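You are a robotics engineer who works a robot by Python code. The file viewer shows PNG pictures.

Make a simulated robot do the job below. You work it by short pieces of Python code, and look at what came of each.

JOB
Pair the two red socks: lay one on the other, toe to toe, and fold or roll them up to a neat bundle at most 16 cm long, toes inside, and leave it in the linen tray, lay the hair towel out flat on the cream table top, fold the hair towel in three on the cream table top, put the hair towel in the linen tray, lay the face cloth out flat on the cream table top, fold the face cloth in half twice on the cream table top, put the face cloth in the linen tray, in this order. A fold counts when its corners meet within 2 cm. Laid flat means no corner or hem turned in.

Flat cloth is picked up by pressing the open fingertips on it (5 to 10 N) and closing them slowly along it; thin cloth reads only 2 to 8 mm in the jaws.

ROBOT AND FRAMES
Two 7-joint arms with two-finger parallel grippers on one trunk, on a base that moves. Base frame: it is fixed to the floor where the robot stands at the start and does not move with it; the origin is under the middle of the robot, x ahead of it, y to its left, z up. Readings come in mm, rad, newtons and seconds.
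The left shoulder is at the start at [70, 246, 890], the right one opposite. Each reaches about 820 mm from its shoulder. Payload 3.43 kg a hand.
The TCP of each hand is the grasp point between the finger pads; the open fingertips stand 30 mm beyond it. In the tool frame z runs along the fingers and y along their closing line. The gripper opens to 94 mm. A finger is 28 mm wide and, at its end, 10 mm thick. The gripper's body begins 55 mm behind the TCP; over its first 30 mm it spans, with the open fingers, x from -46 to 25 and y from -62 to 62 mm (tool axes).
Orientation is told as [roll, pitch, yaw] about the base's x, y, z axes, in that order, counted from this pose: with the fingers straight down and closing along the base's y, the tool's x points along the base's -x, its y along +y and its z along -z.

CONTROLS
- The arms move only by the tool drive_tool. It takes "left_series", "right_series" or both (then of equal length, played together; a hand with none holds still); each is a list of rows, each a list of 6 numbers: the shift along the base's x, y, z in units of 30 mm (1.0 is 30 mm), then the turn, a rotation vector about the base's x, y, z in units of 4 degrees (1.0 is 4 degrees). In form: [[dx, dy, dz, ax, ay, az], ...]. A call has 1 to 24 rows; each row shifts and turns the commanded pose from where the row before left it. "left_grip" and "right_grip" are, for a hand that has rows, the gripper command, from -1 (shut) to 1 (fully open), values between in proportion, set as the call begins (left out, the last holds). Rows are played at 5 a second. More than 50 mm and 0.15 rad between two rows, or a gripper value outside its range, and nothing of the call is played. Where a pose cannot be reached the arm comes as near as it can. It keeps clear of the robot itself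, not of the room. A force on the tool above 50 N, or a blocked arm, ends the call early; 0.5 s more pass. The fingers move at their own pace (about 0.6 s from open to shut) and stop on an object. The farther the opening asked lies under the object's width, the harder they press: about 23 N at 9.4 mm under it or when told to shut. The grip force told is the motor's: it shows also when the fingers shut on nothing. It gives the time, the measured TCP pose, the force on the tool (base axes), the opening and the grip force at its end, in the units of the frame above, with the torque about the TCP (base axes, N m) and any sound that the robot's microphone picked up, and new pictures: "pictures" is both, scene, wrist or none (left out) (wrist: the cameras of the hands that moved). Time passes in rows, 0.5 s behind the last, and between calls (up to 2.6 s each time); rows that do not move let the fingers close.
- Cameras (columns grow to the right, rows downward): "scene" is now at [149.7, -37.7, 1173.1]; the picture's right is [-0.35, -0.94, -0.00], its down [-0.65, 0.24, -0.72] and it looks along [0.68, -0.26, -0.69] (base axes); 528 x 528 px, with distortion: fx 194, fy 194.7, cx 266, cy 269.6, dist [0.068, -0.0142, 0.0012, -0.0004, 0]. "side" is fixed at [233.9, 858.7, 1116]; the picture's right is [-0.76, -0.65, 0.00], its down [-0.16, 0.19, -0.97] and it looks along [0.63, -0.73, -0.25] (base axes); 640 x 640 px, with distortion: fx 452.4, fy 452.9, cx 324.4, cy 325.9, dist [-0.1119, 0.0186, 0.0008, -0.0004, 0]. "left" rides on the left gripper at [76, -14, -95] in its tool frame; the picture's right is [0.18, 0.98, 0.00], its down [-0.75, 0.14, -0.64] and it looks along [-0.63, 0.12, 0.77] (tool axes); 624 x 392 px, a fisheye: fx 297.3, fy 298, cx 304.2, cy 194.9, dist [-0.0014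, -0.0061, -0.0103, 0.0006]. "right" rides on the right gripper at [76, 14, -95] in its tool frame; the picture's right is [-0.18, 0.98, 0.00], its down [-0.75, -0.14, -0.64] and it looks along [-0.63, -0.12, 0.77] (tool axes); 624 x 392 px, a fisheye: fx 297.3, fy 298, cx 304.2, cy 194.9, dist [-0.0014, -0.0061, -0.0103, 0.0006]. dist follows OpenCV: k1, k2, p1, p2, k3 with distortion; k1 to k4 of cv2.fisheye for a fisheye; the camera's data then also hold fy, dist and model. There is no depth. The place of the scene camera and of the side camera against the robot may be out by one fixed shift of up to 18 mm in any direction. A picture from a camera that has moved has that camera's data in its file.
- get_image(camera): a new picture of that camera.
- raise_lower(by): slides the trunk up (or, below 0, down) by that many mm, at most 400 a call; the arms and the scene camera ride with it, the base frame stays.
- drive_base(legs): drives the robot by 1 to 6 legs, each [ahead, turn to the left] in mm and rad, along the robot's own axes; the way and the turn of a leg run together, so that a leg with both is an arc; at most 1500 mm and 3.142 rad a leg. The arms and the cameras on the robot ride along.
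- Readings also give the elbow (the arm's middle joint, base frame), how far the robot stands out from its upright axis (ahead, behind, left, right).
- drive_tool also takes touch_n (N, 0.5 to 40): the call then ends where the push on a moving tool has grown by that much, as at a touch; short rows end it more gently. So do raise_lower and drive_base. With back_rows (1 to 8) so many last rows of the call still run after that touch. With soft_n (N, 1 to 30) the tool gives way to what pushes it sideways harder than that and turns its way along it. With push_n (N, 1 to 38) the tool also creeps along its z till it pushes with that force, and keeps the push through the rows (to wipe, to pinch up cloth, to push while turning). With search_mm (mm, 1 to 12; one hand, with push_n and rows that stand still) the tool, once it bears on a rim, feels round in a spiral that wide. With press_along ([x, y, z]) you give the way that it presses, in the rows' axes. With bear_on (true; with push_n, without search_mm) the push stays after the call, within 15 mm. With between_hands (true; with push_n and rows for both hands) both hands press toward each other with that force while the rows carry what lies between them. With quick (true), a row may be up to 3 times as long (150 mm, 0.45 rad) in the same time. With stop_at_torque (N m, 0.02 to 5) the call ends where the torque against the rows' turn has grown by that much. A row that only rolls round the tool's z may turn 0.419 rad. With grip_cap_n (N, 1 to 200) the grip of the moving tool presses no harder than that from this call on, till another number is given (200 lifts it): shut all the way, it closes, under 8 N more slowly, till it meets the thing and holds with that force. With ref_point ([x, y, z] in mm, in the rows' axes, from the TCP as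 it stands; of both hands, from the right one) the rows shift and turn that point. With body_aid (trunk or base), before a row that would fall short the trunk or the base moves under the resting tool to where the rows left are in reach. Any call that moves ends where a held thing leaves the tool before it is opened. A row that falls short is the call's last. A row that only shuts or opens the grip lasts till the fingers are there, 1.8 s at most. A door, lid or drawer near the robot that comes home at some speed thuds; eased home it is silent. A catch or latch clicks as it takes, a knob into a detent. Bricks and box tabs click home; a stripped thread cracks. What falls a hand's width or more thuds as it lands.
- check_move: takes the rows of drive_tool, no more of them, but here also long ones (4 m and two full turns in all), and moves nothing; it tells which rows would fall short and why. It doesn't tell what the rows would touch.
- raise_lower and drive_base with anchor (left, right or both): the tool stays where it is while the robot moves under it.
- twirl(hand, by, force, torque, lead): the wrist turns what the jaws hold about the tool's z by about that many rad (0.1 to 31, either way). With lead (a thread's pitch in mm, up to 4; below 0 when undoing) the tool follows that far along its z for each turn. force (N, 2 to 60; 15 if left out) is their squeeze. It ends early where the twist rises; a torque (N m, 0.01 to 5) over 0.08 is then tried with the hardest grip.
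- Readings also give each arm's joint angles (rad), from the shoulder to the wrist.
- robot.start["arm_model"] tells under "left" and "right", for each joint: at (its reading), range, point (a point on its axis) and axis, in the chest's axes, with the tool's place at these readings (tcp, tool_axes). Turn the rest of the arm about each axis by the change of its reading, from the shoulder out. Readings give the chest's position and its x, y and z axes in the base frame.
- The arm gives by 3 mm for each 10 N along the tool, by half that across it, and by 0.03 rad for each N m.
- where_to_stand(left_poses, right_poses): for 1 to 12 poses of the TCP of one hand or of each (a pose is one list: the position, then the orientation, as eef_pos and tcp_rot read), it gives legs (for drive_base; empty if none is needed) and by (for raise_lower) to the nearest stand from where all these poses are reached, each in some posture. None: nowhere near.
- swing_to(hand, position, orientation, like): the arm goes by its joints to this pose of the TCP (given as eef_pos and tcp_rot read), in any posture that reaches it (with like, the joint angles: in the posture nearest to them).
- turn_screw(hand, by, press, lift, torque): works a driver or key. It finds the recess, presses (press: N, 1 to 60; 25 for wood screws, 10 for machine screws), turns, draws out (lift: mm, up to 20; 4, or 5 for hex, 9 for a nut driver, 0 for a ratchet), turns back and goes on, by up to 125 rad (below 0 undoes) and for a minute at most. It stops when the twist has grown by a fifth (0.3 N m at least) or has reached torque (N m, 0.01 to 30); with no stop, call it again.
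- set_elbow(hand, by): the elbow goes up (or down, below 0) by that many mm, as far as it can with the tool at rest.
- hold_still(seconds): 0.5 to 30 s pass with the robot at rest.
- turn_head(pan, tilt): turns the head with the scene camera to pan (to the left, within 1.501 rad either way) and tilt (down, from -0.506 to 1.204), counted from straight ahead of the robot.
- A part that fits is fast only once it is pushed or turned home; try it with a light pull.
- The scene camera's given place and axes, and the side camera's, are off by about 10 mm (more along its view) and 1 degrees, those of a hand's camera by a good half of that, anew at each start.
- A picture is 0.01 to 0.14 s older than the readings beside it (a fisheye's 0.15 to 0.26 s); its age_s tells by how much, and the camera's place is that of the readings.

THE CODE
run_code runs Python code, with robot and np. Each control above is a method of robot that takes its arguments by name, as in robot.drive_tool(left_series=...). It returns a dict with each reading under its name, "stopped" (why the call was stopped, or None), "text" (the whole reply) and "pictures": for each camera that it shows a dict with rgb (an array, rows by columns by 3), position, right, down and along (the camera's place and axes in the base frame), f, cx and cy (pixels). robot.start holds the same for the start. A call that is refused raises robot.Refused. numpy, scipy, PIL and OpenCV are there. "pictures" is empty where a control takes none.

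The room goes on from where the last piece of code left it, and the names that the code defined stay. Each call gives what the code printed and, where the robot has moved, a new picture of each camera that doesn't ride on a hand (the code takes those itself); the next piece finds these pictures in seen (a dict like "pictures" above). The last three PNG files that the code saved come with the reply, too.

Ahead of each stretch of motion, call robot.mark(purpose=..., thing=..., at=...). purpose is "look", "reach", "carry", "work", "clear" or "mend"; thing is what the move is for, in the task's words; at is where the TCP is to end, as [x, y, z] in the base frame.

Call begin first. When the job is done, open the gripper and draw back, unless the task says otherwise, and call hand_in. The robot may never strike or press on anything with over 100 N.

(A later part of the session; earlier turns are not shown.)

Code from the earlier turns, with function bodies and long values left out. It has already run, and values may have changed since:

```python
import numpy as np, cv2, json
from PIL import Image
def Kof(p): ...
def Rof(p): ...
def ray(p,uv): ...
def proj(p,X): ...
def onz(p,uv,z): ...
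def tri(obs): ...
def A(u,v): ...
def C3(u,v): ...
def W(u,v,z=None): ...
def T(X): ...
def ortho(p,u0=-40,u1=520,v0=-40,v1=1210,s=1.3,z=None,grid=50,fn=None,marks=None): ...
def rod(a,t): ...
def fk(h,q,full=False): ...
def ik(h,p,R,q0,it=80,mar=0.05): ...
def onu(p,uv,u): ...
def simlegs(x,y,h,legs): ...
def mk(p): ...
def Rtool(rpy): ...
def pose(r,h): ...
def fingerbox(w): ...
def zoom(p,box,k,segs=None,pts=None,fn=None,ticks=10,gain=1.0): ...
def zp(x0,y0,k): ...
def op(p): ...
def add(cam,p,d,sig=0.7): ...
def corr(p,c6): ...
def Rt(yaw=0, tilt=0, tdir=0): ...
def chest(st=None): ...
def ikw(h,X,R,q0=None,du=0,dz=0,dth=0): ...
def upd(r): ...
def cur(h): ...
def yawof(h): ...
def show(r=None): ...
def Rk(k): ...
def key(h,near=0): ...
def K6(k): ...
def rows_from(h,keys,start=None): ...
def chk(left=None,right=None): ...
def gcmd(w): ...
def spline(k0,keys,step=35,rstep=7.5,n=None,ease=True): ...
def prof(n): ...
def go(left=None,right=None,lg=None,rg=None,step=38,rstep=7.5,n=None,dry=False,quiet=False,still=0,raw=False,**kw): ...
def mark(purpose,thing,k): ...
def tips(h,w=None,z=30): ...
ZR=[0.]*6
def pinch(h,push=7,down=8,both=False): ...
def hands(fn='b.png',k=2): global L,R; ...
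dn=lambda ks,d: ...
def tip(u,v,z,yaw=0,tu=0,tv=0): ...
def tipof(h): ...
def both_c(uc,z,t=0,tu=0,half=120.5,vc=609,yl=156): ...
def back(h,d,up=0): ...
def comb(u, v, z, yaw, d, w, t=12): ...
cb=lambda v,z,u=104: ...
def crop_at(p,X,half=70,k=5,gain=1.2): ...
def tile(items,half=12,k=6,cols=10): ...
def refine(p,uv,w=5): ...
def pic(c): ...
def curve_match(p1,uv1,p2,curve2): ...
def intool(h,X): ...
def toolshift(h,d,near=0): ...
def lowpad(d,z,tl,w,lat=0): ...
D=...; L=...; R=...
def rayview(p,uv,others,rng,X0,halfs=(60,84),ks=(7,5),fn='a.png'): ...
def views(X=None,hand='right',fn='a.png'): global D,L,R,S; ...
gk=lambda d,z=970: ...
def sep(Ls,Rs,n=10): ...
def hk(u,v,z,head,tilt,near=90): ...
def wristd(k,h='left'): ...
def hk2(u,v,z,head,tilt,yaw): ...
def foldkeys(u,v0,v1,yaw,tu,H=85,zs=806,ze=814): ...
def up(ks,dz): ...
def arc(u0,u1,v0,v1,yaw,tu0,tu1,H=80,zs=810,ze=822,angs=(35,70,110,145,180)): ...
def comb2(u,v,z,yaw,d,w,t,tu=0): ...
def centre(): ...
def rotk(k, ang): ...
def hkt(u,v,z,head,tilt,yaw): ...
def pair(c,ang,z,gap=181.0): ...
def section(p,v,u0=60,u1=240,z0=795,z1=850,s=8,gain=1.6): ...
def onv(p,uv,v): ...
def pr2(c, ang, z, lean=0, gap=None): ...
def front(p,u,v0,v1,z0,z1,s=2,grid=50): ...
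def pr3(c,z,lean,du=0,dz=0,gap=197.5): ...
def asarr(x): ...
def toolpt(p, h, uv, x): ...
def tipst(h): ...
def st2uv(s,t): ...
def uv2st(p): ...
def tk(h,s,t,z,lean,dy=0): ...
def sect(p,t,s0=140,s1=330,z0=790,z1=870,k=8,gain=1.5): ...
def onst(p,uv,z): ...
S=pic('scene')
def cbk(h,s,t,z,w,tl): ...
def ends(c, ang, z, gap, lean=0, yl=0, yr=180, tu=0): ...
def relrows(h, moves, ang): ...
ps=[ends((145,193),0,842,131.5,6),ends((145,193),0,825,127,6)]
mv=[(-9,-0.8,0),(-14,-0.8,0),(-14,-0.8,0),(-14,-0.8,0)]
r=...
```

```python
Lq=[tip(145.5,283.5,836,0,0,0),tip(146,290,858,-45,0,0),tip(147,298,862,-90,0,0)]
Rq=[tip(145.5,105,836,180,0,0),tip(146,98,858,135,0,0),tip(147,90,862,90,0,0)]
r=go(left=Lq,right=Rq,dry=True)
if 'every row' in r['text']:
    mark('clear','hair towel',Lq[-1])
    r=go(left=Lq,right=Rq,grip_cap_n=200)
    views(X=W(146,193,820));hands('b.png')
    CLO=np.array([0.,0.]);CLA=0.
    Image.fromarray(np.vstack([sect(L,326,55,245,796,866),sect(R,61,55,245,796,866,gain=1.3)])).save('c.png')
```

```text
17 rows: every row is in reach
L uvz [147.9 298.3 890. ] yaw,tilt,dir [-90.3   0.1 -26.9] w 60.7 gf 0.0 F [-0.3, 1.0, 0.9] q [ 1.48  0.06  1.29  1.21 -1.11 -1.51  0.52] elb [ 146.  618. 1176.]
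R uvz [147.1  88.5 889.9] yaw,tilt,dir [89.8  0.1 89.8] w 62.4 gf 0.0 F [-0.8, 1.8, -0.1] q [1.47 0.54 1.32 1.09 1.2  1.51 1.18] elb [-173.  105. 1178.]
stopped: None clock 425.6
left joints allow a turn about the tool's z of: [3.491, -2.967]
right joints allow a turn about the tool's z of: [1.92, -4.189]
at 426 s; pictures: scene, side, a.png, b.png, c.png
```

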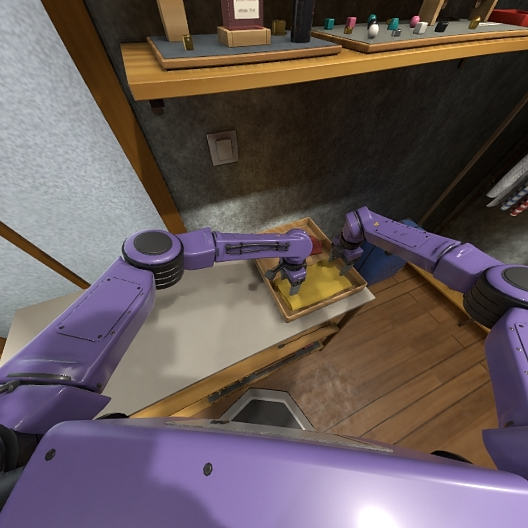

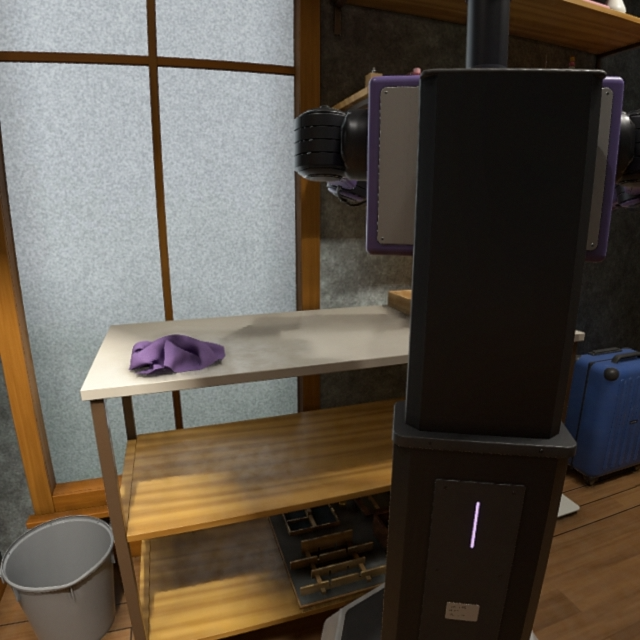

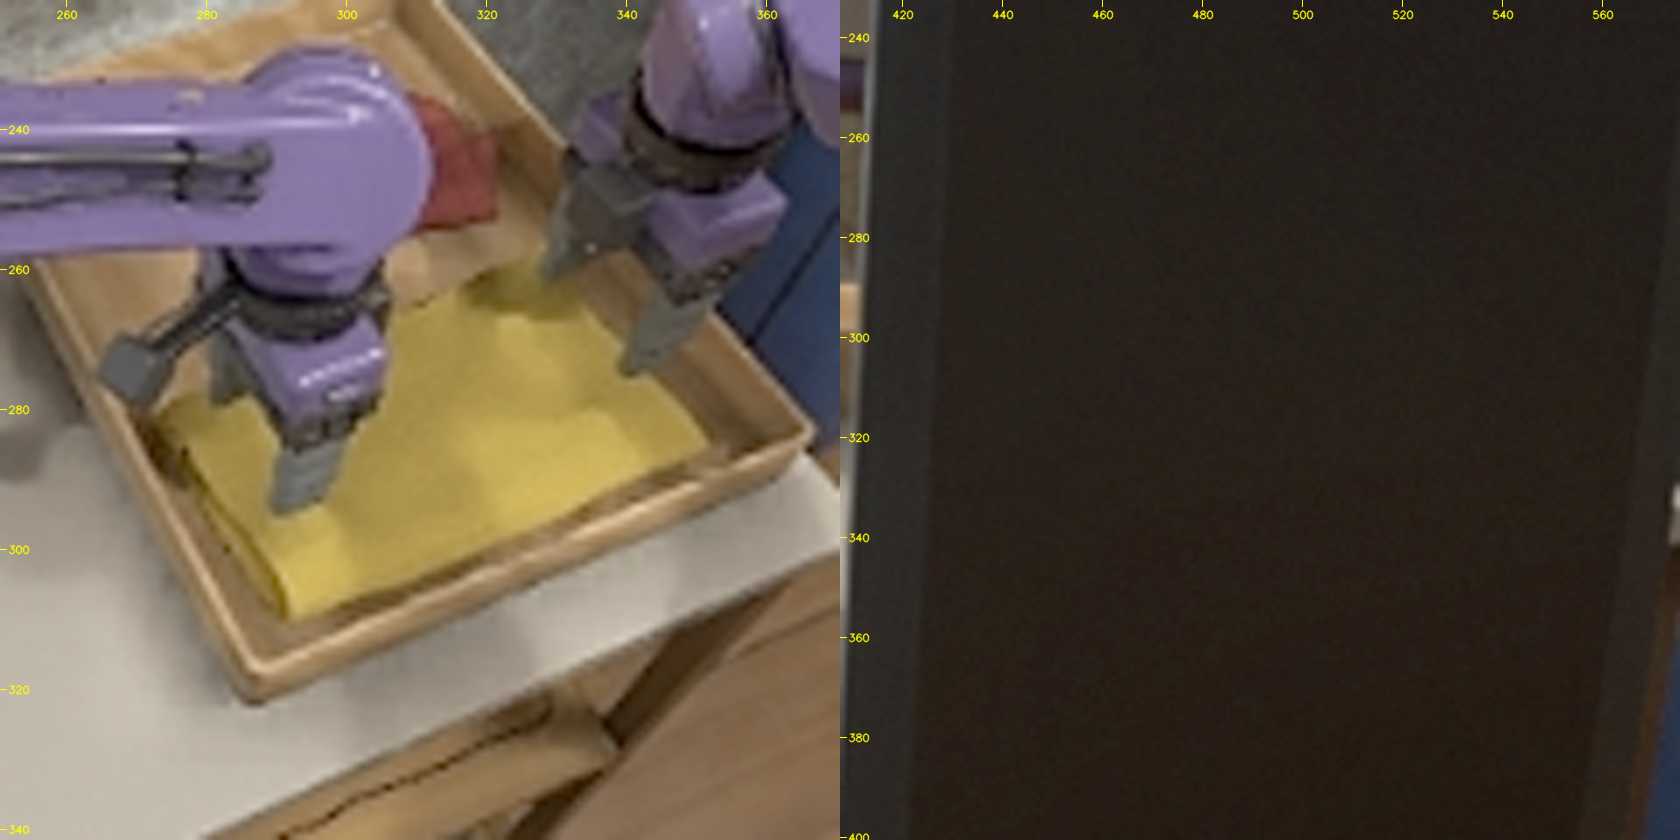

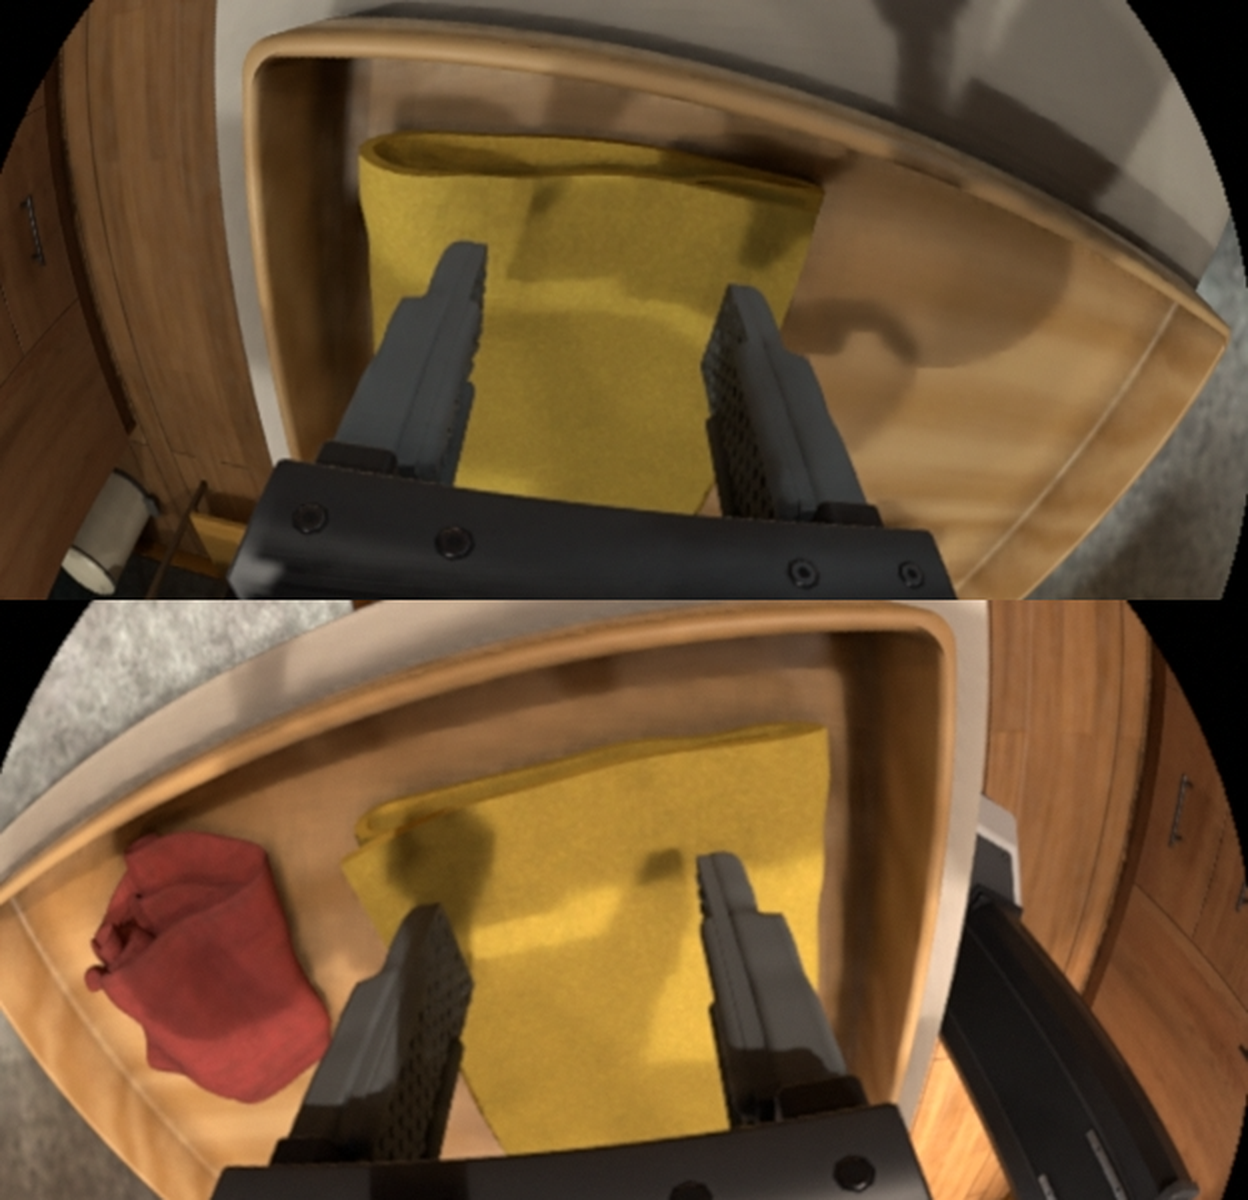

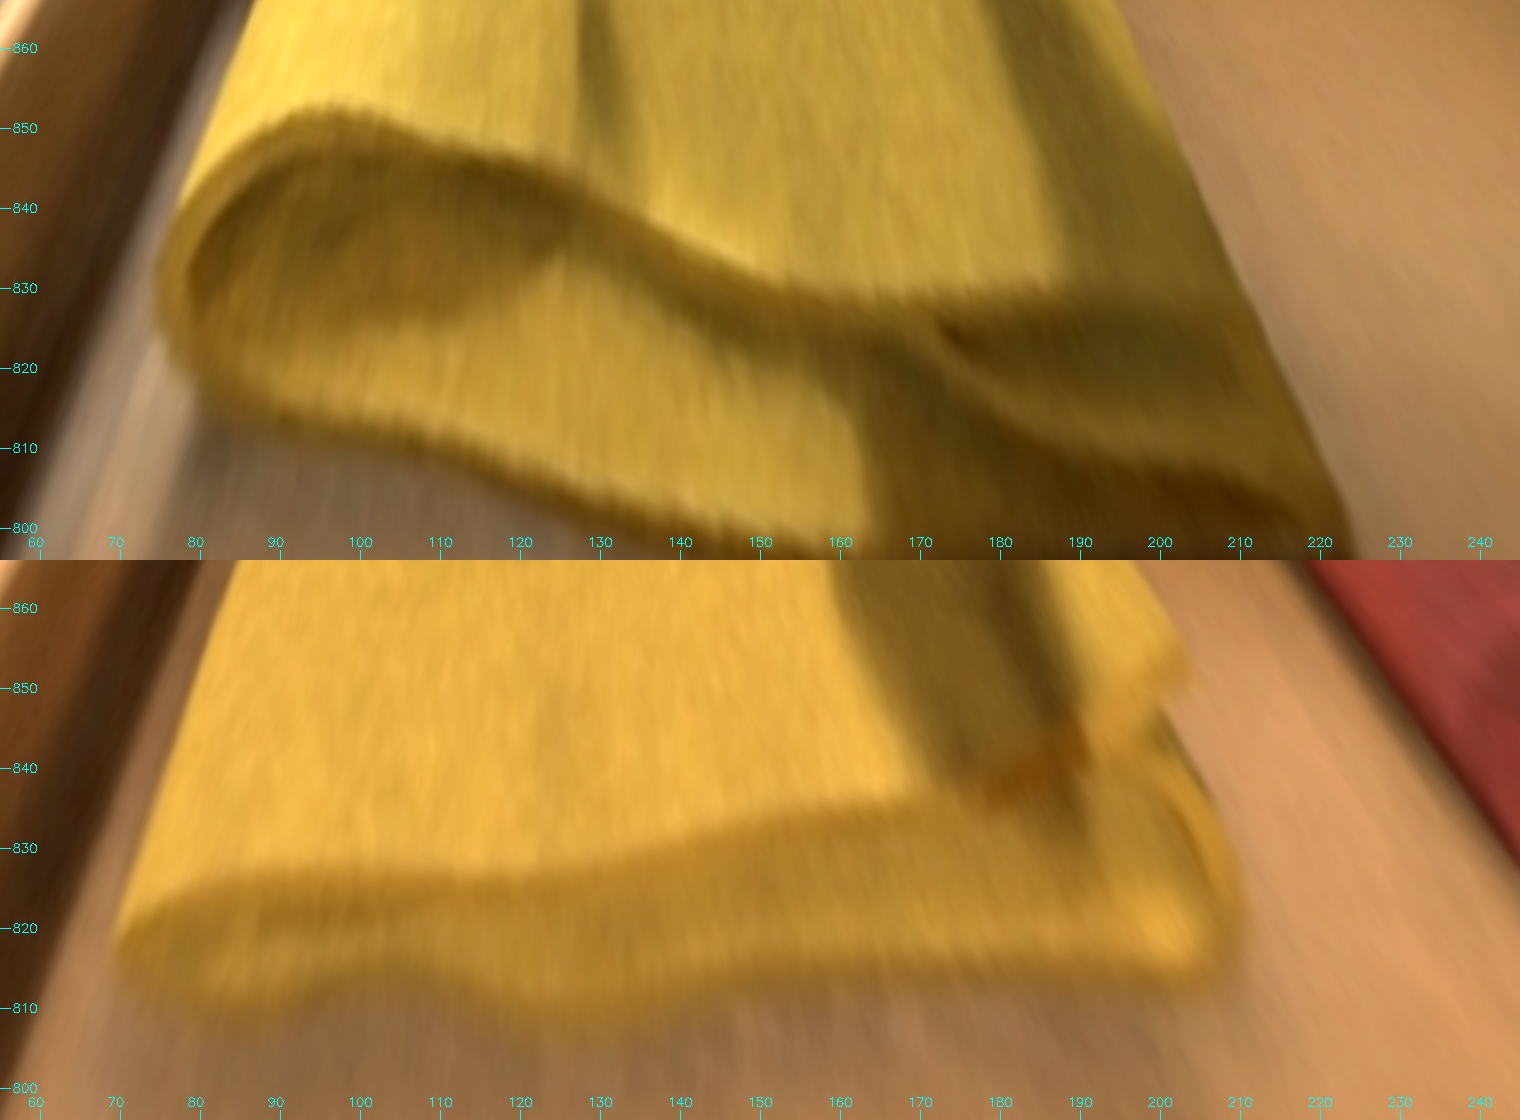

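```python
Lq=[tip(134,308,848,-90,0,0),tip(132,310,829,-90,0,0)]
Rq=[tip(150,80,848,90,0,0),tip(151,78,829,90,0,0)]
r=go(left=Lq,right=Rq,dry=True,step=14)
if 'every row' in r['text']:
    mark('work','hair towel',Lq[-1])
    r=go(left=Lq,right=Rq,lg=94,rg=94,step=12,quiet=True)
    r=upd(robot.drive_tool(left_series=[ZR]*9,right_series=[ZR]*9,push_n=10));show(r)
    views(X=W(146,193,820));hands('b.png')
    Image.fromarray(np.vstack([sect(L,328,55,245,790,860),sect(R,61,55,245,790,860,gain=1.3)])).save('c.png')
```

```text
4 rows: every row is in reach
L uvz [130.4 310.7 843.9] yaw,tilt,dir [-89.9   0.5 -29.6] w 93.4 gf 0.0 F [-0.2, 0.2, 10.1] q [ 1.41  0.07  1.24  1.23 -1.22 -1.41  0.54] elb [ 144.  622. 1156.]
R uvz [149.8  78.1 847.8] yaw,tilt,dir [ 90.2   0.2 166.1] w 93.7 gf 0.1 F [-0.4, 0.9, 1.8] q [1.38 0.46 1.33 0.92 1.22 1.44 1.12] elb [-159.  120. 1154.]
stopped: None clock 429.5
left joints allow a turn about the tool's z of: [3.491, -2.967]
right joints allow a turn about the tool's z of: [1.92, -4.014]
at 429 s; pictures: scene, side, a.png, b.png, c.png
```

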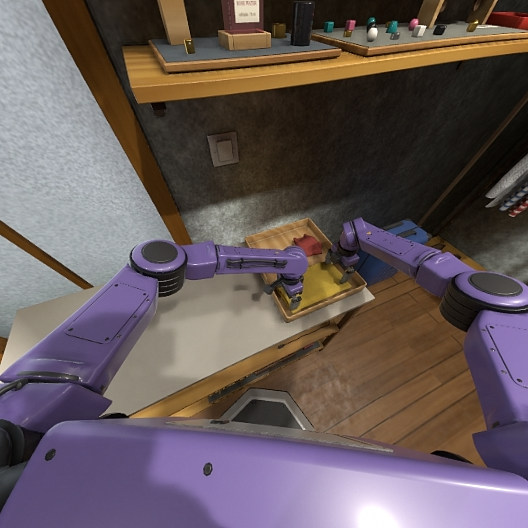

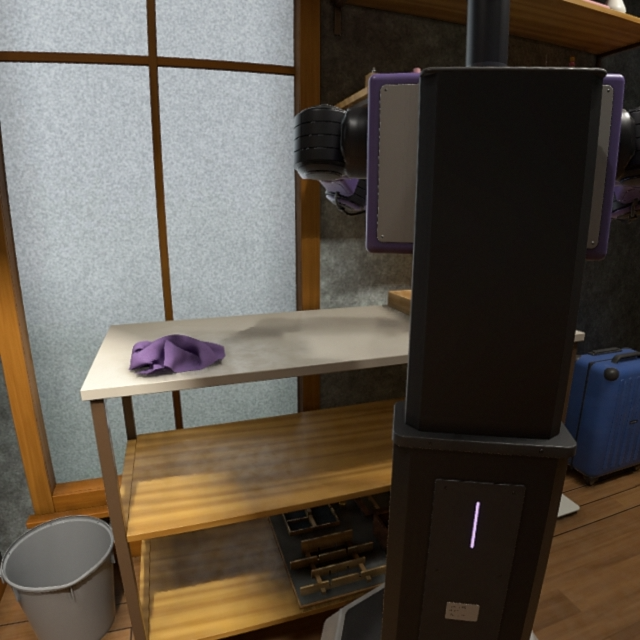

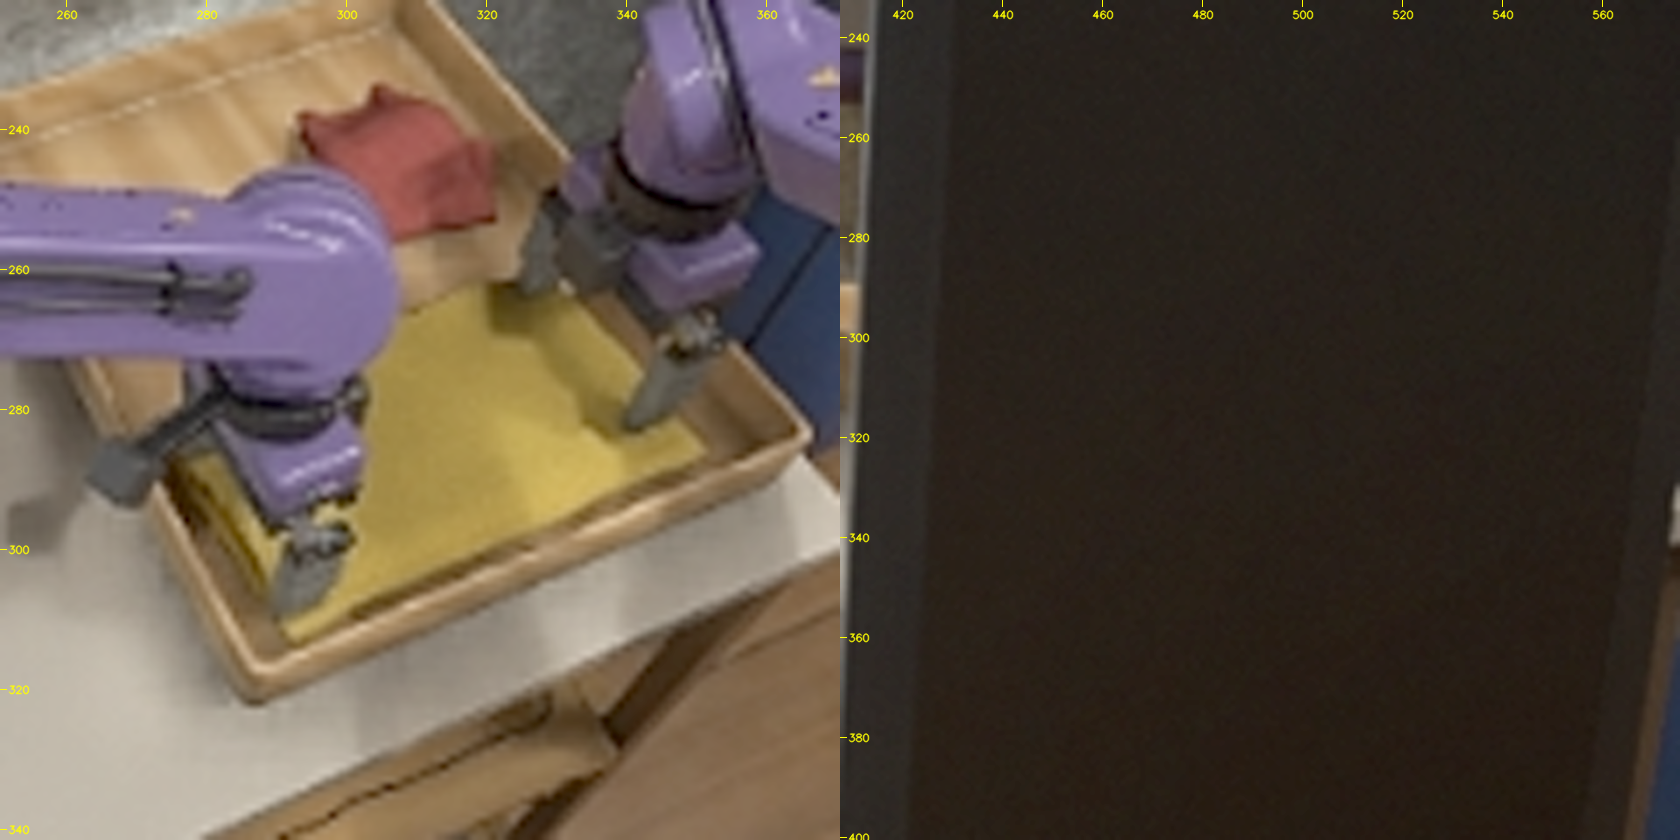

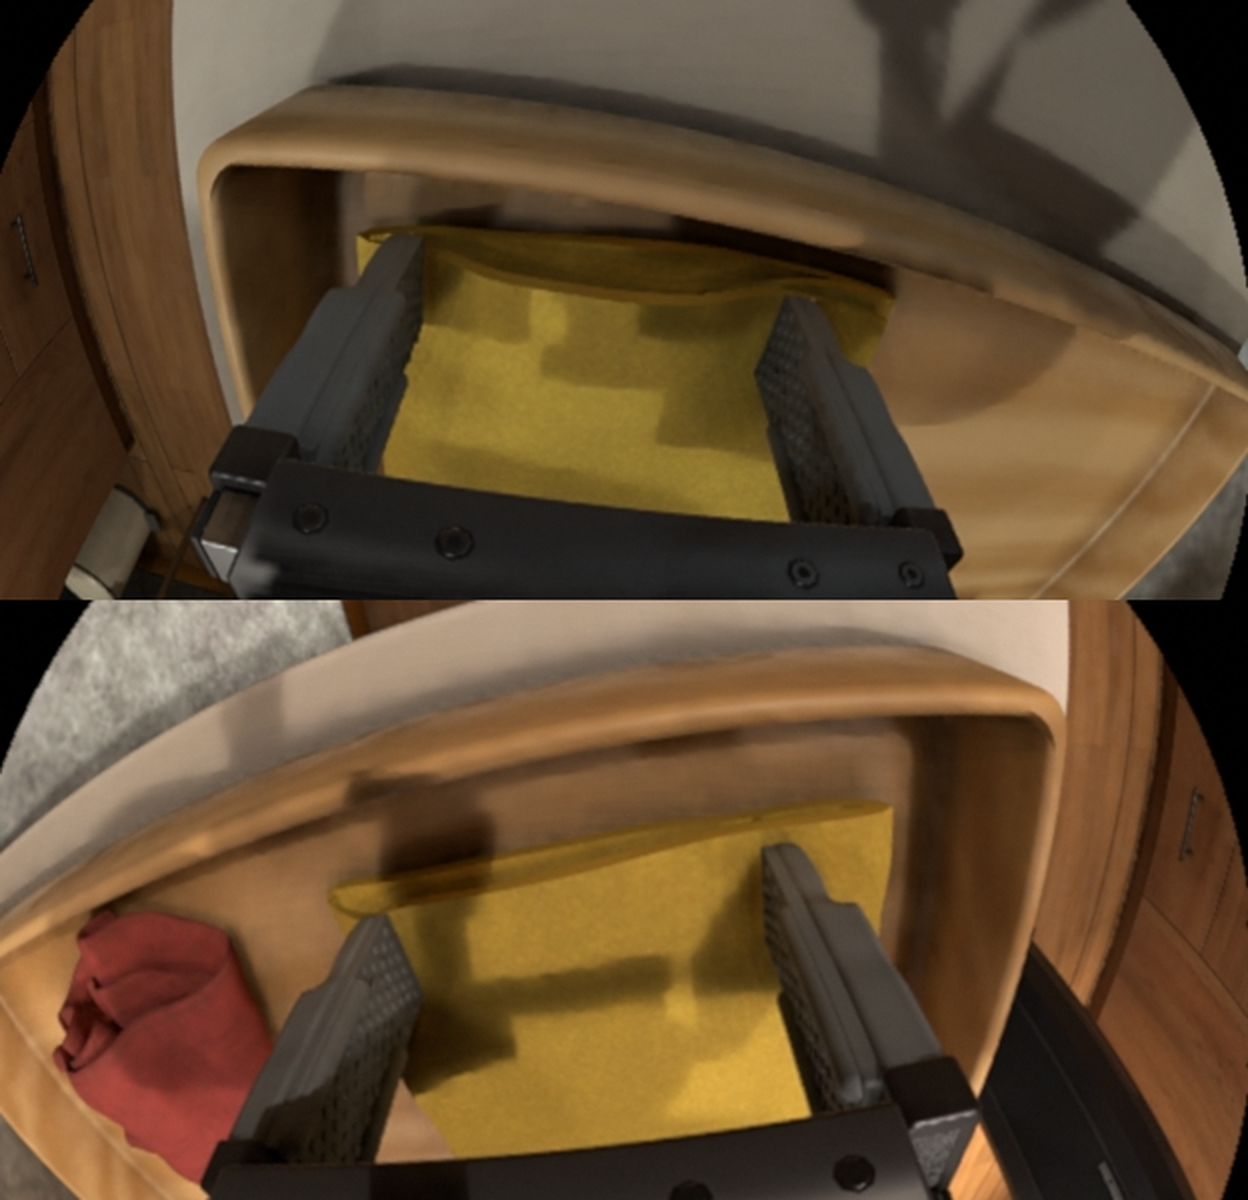

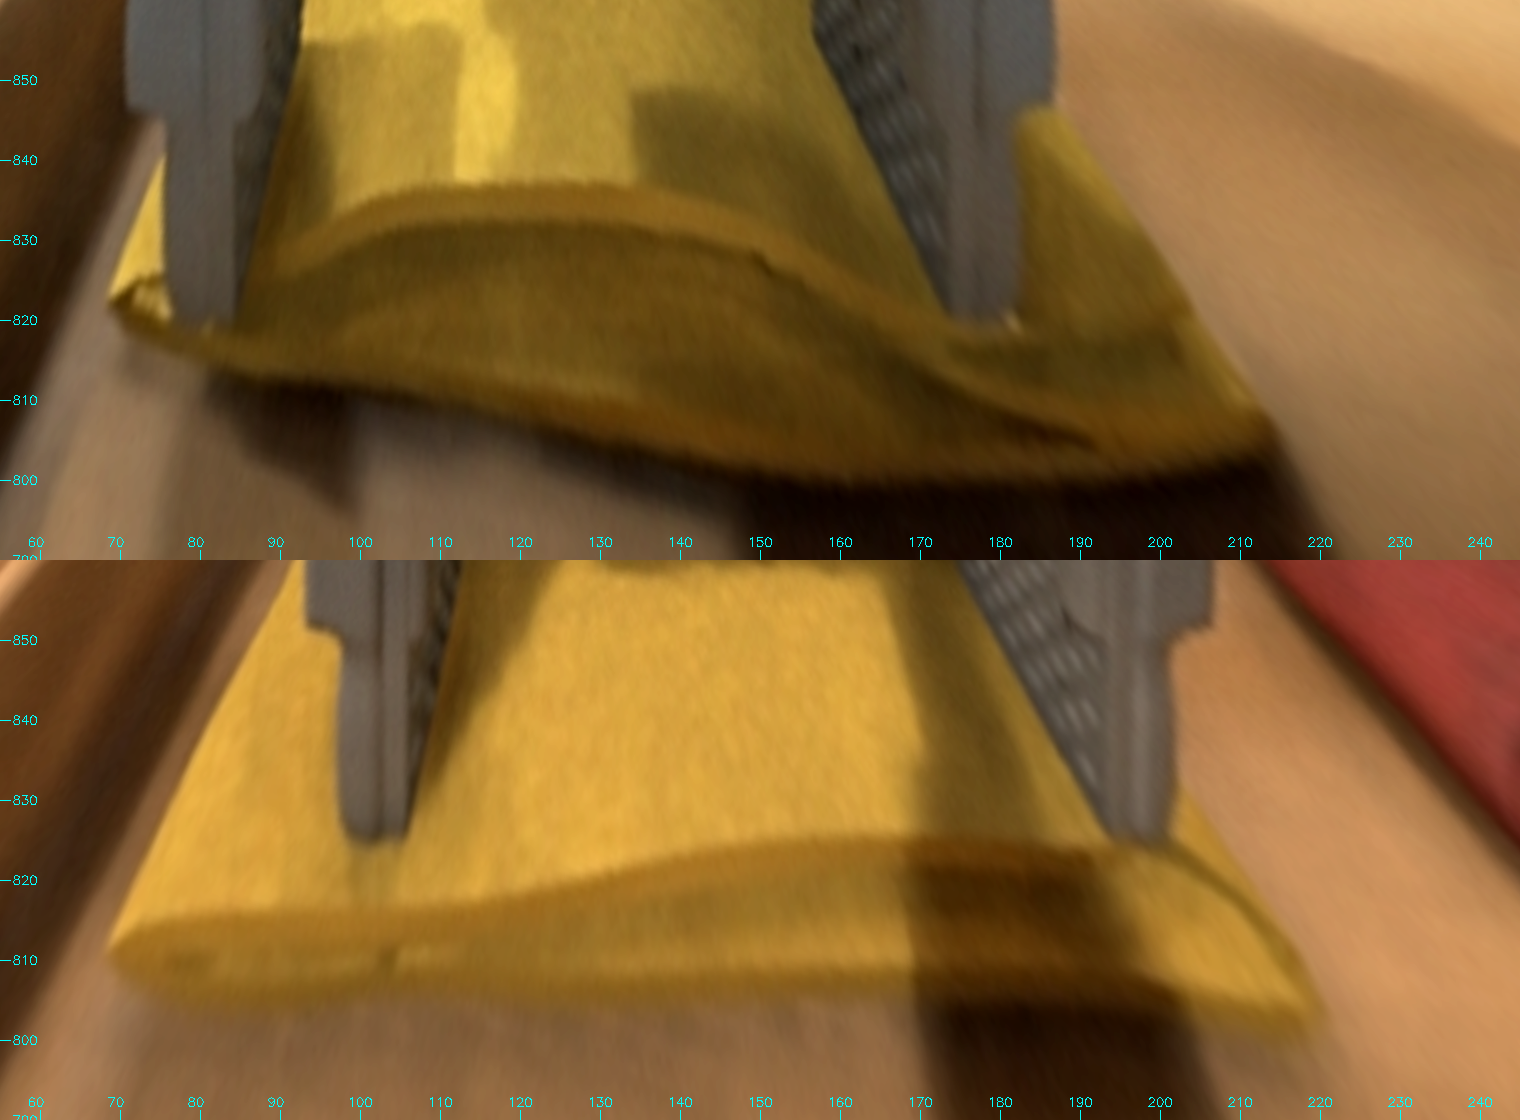

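```python
r=upd(robot.drive_tool(right_series=[ZR]*6,push_n=9));show(r)
Lq=[tip(131,311,840,-90,0,0),tip(135,316,872,-90,0,0)]
Rq=[tip(150,78,840,90,0,0),tip(147,80,872,90,0,0)]
mark('clear','hair towel',Lq[-1])
r=go(left=Lq,right=Rq,step=20)
views(X=W(146,193,820));hands('b.png')
Image.fromarray(np.vstack([sect(L,328,55,245,790,860),sect(R,61,55,245,790,860,gain=1.3)])).save('c.png')
```

```text
L uvz [130.4 310.7 844.2] yaw,tilt,dir [-89.7   0.6 -21.5] w 93.4 gf 0.1 F [0.8, -0.8, 8.9] q [ 1.41  0.07  1.24  1.23 -1.22 -1.41  0.54] elb [ 144.  622. 1156.]
R uvz [149.5  77.8 845.2] yaw,tilt,dir [  90.2    0.2 -165.8] w 93.7 gf 0.0 F [-2.1, 0.3, 8.1] q [1.37 0.46 1.33 0.91 1.22 1.43 1.12] elb [-158.  121. 1154.]
stopped: None clock 430.9
right joints allow a turn about the tool's z of: [1.92, -4.014]
L uvz [136.3 316.8 896.7] yaw,tilt,dir [-90.2   0.5 161.3] w 93.5 gf 0.0 F [-0.2, 0.2, 0.6] q [ 1.52  0.13  1.27  1.34 -1.1  -1.5   0.58] elb [ 155.  635. 1191.]
R uvz [147.5  80.9 899. ] yaw,tilt,dir [ 90.1   0.3 158.3] w 93.8 gf 0.0 F [0.2, 0.5, -0.1] q [1.49 0.54 1.32 1.06 1.21 1.52 1.15] elb [-173.  104. 1184.]
stopped: None clock 432.2
left joints allow a turn about the tool's z of: [3.665, -2.967]
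right joints allow a turn about the tool's z of: [1.92, -4.189]
at 432 s; pictures: scene, side, a.png, b.png, c.png
```

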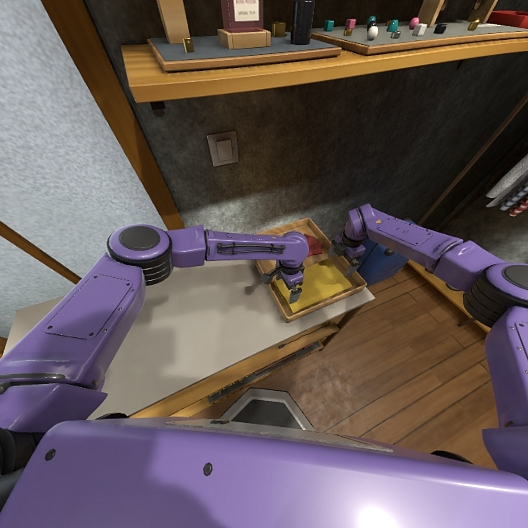

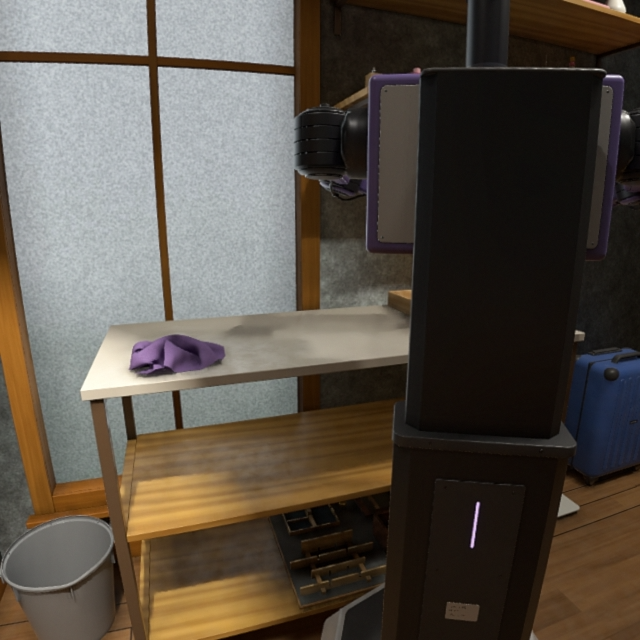

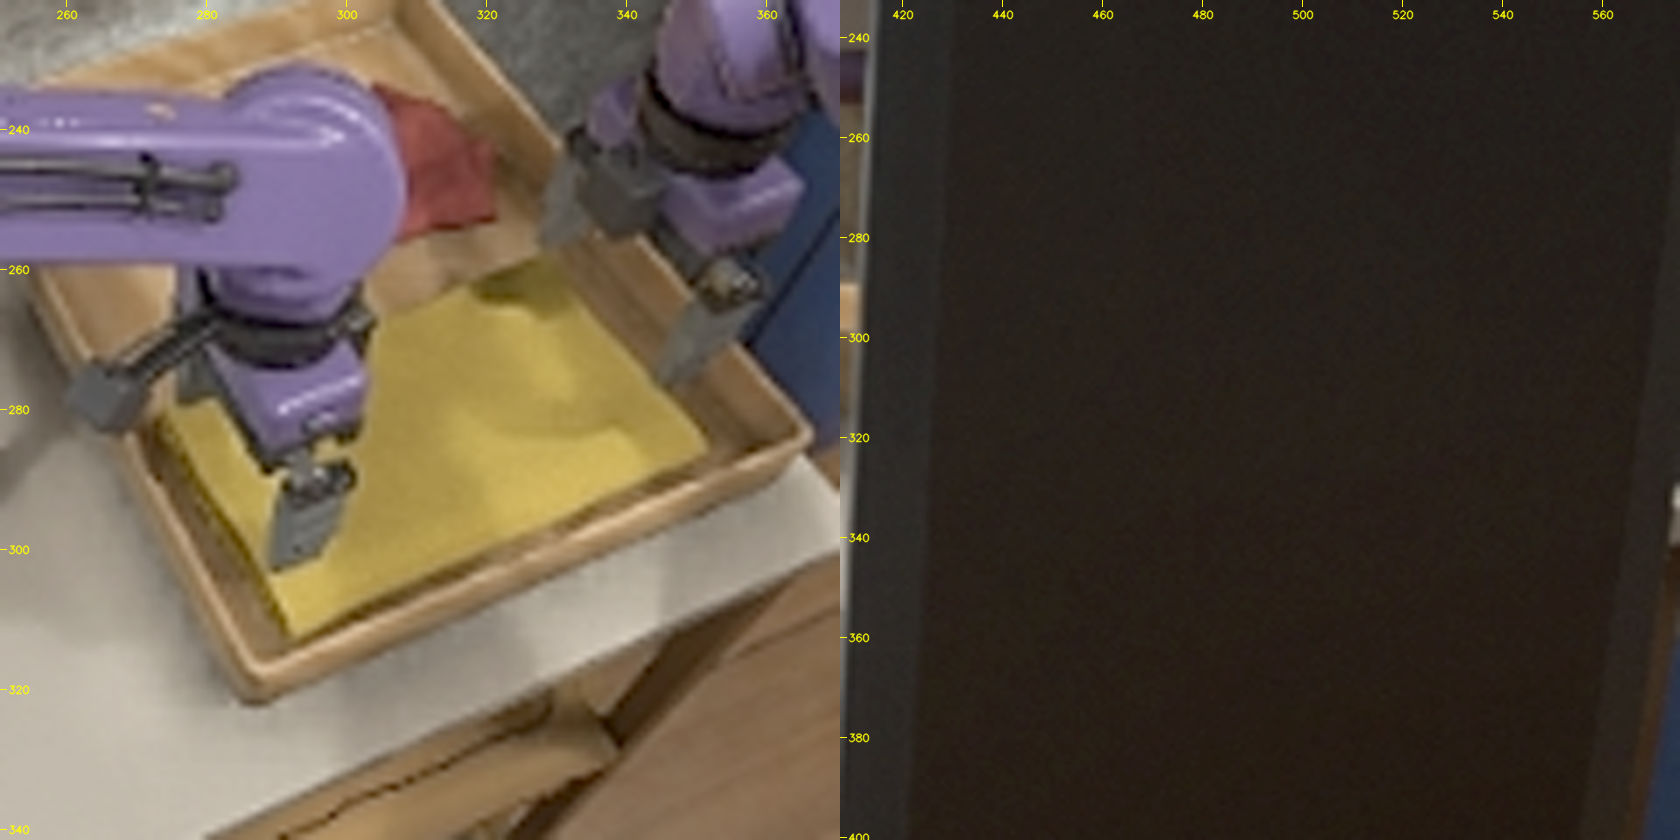

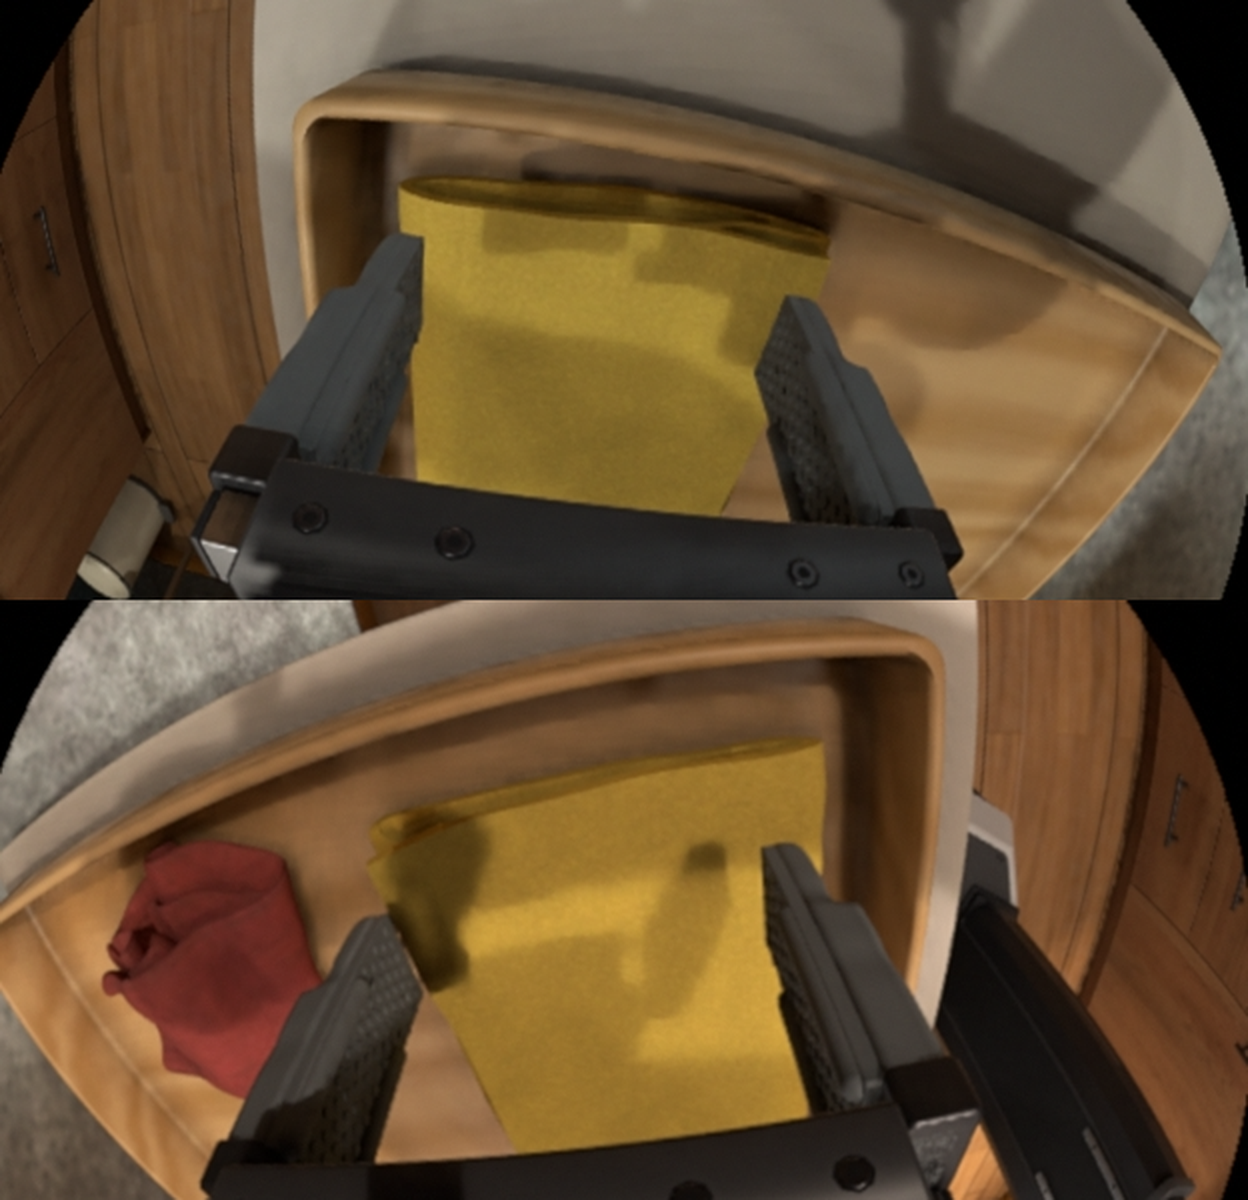

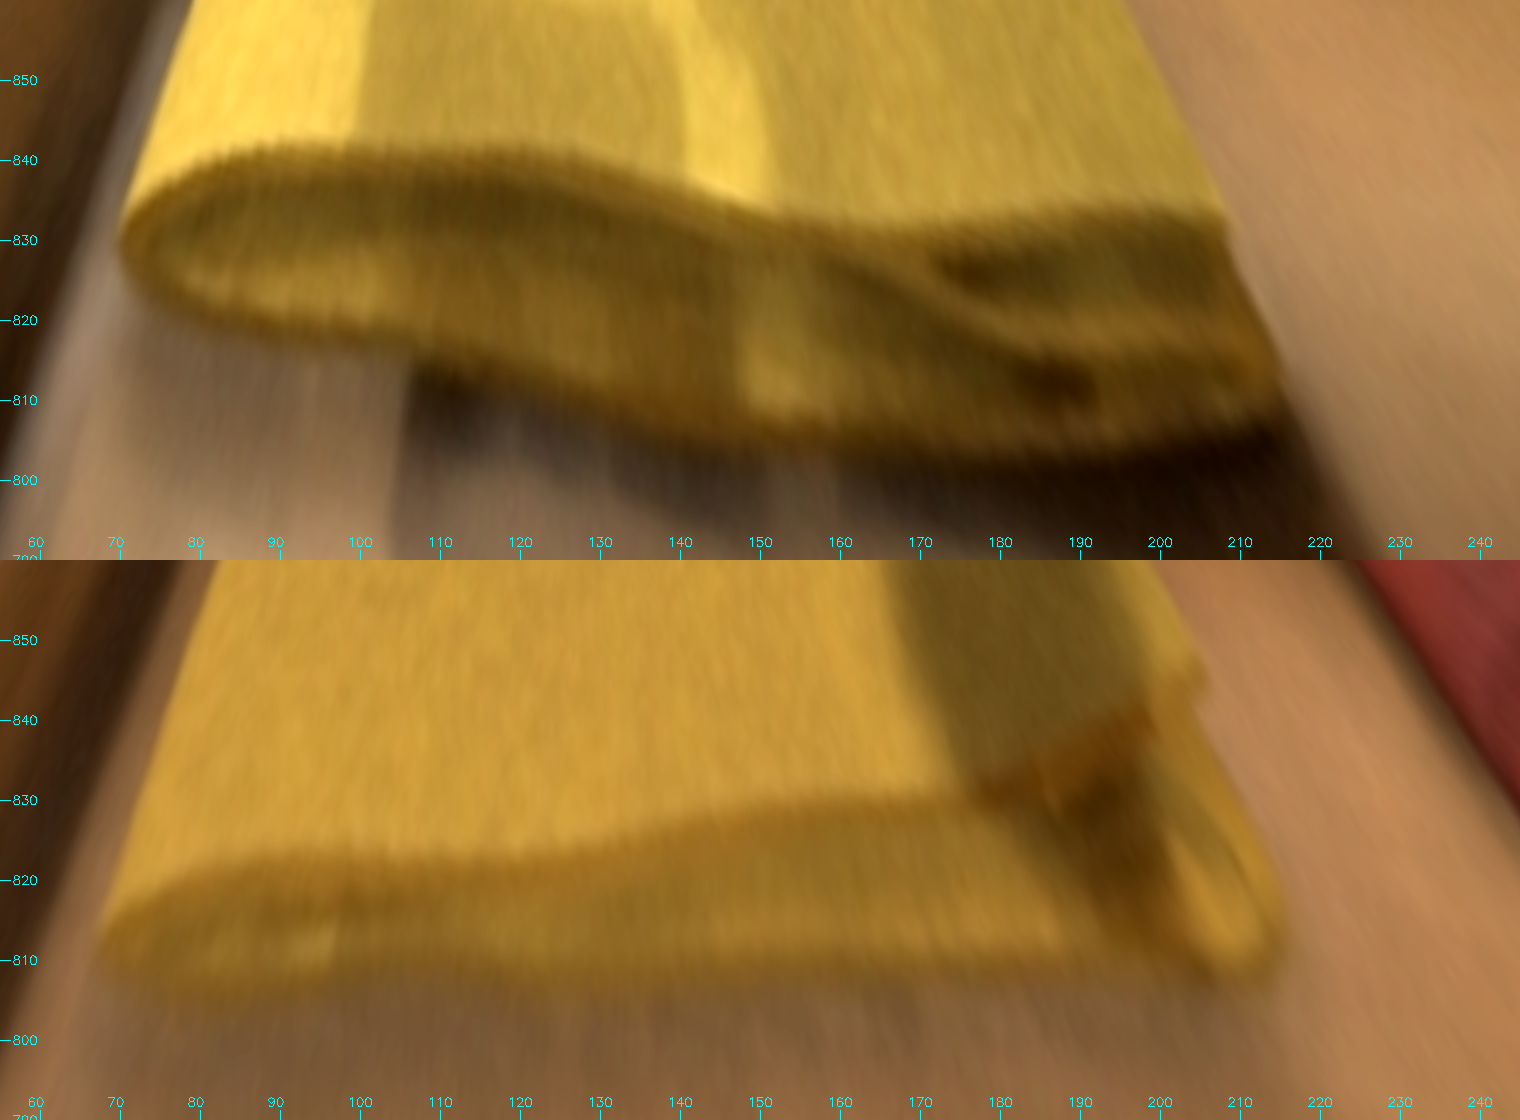

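```python
Rtray=R;Ltray=L;Stray=S
zoom(D,(120,325,235,385),13,fn='a.png',gain=1.4)
for nm in ['S','S1','S2','Sl']:
    p_=globals().get(nm)
    if isinstance(p_,dict) and 'rgb' in p_: print(nm,np.round(proj(p_,W(110,1020,820))),T(p_['position']).round(0))
p0_=robot.start['pictures'];print({k:np.round(proj(v,W(110,1020,820))) for k,v in p0_.items()})
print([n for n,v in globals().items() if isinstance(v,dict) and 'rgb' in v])
```

```text
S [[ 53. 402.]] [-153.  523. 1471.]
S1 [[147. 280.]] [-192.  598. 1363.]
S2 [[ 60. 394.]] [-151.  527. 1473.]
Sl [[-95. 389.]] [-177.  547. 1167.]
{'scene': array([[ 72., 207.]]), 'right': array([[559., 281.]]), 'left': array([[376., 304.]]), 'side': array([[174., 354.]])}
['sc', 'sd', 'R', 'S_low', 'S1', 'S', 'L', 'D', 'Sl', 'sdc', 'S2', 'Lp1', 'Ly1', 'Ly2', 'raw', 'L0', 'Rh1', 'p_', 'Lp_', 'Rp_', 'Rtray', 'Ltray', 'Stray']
at 432 s; pictures: a.png
```

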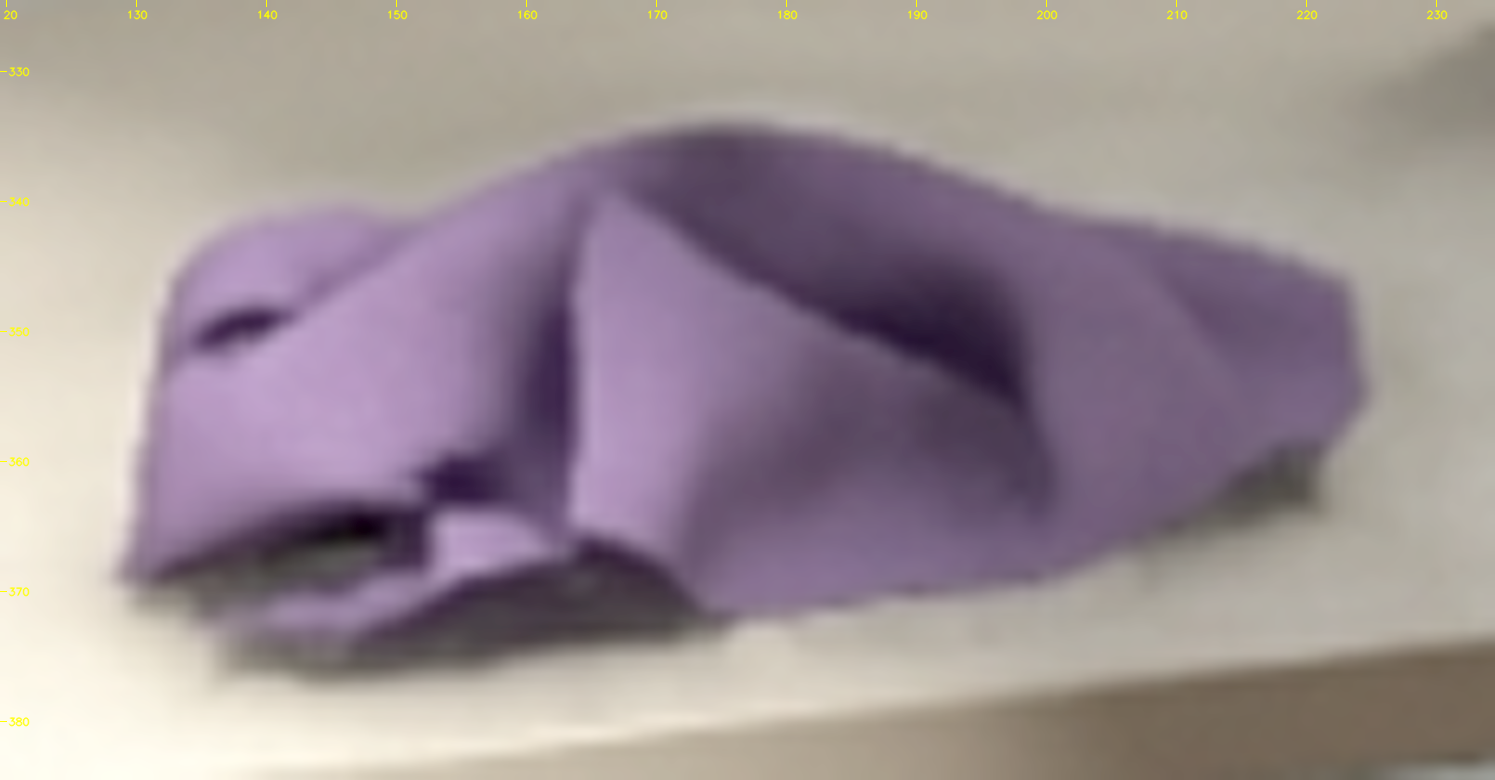

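```python
ims=[]
for nm in ['S1','sc','Lp1','Ly1','Ly2','L0','Lp_','S_low']:
    p_=globals()[nm]
    try:
        px=proj(p_,W(110,1020,820))[0];print(nm,px.round(0),T(p_['position']).round(0),p_['rgb'].shape)
        if 20<px[0]<p_['rgb'].shape[1]-20 and 20<px[1]<p_['rgb'].shape[0]-20: ims.append(ortho(p_,-10,260,880,1170,2.4,810,50))
    except Exception as e: print(nm,e)
ims.append(ortho(p0_['left'],-10,260,880,1170,2.4,810,50))
while len(ims)%2: ims.append(ims[-1]*0)
Image.fromarray(np.vstack([np.hstack(ims[i:i+2]) for i in range(0,len(ims),2)])).save('a.png')
```

```text
S1 [147. 280.] [-192.  598. 1363.] (528, 528, 3)
sc [ 72. 207.] [-463.  193. 1173.] (528, 528, 3)
Lp1 [494.  74.] [  44.  846. 1060.] (392, 624, 3)
Ly1 [400. -44.] [ 168.  937. 1121.] (392, 624, 3)
Ly2 [399. -44.] [ 168.  935. 1123.] (392, 624, 3)
L0 [-66. 297.] [  -9.  642. 1009.] (392, 624, 3)
Lp_ [-10000. -10000.] [128. 442. 999.] (392, 624, 3)
S_low [-79. 382.] [-183.  551. 1173.] (528, 528, 3)
at 432 s; pictures: a.png
```

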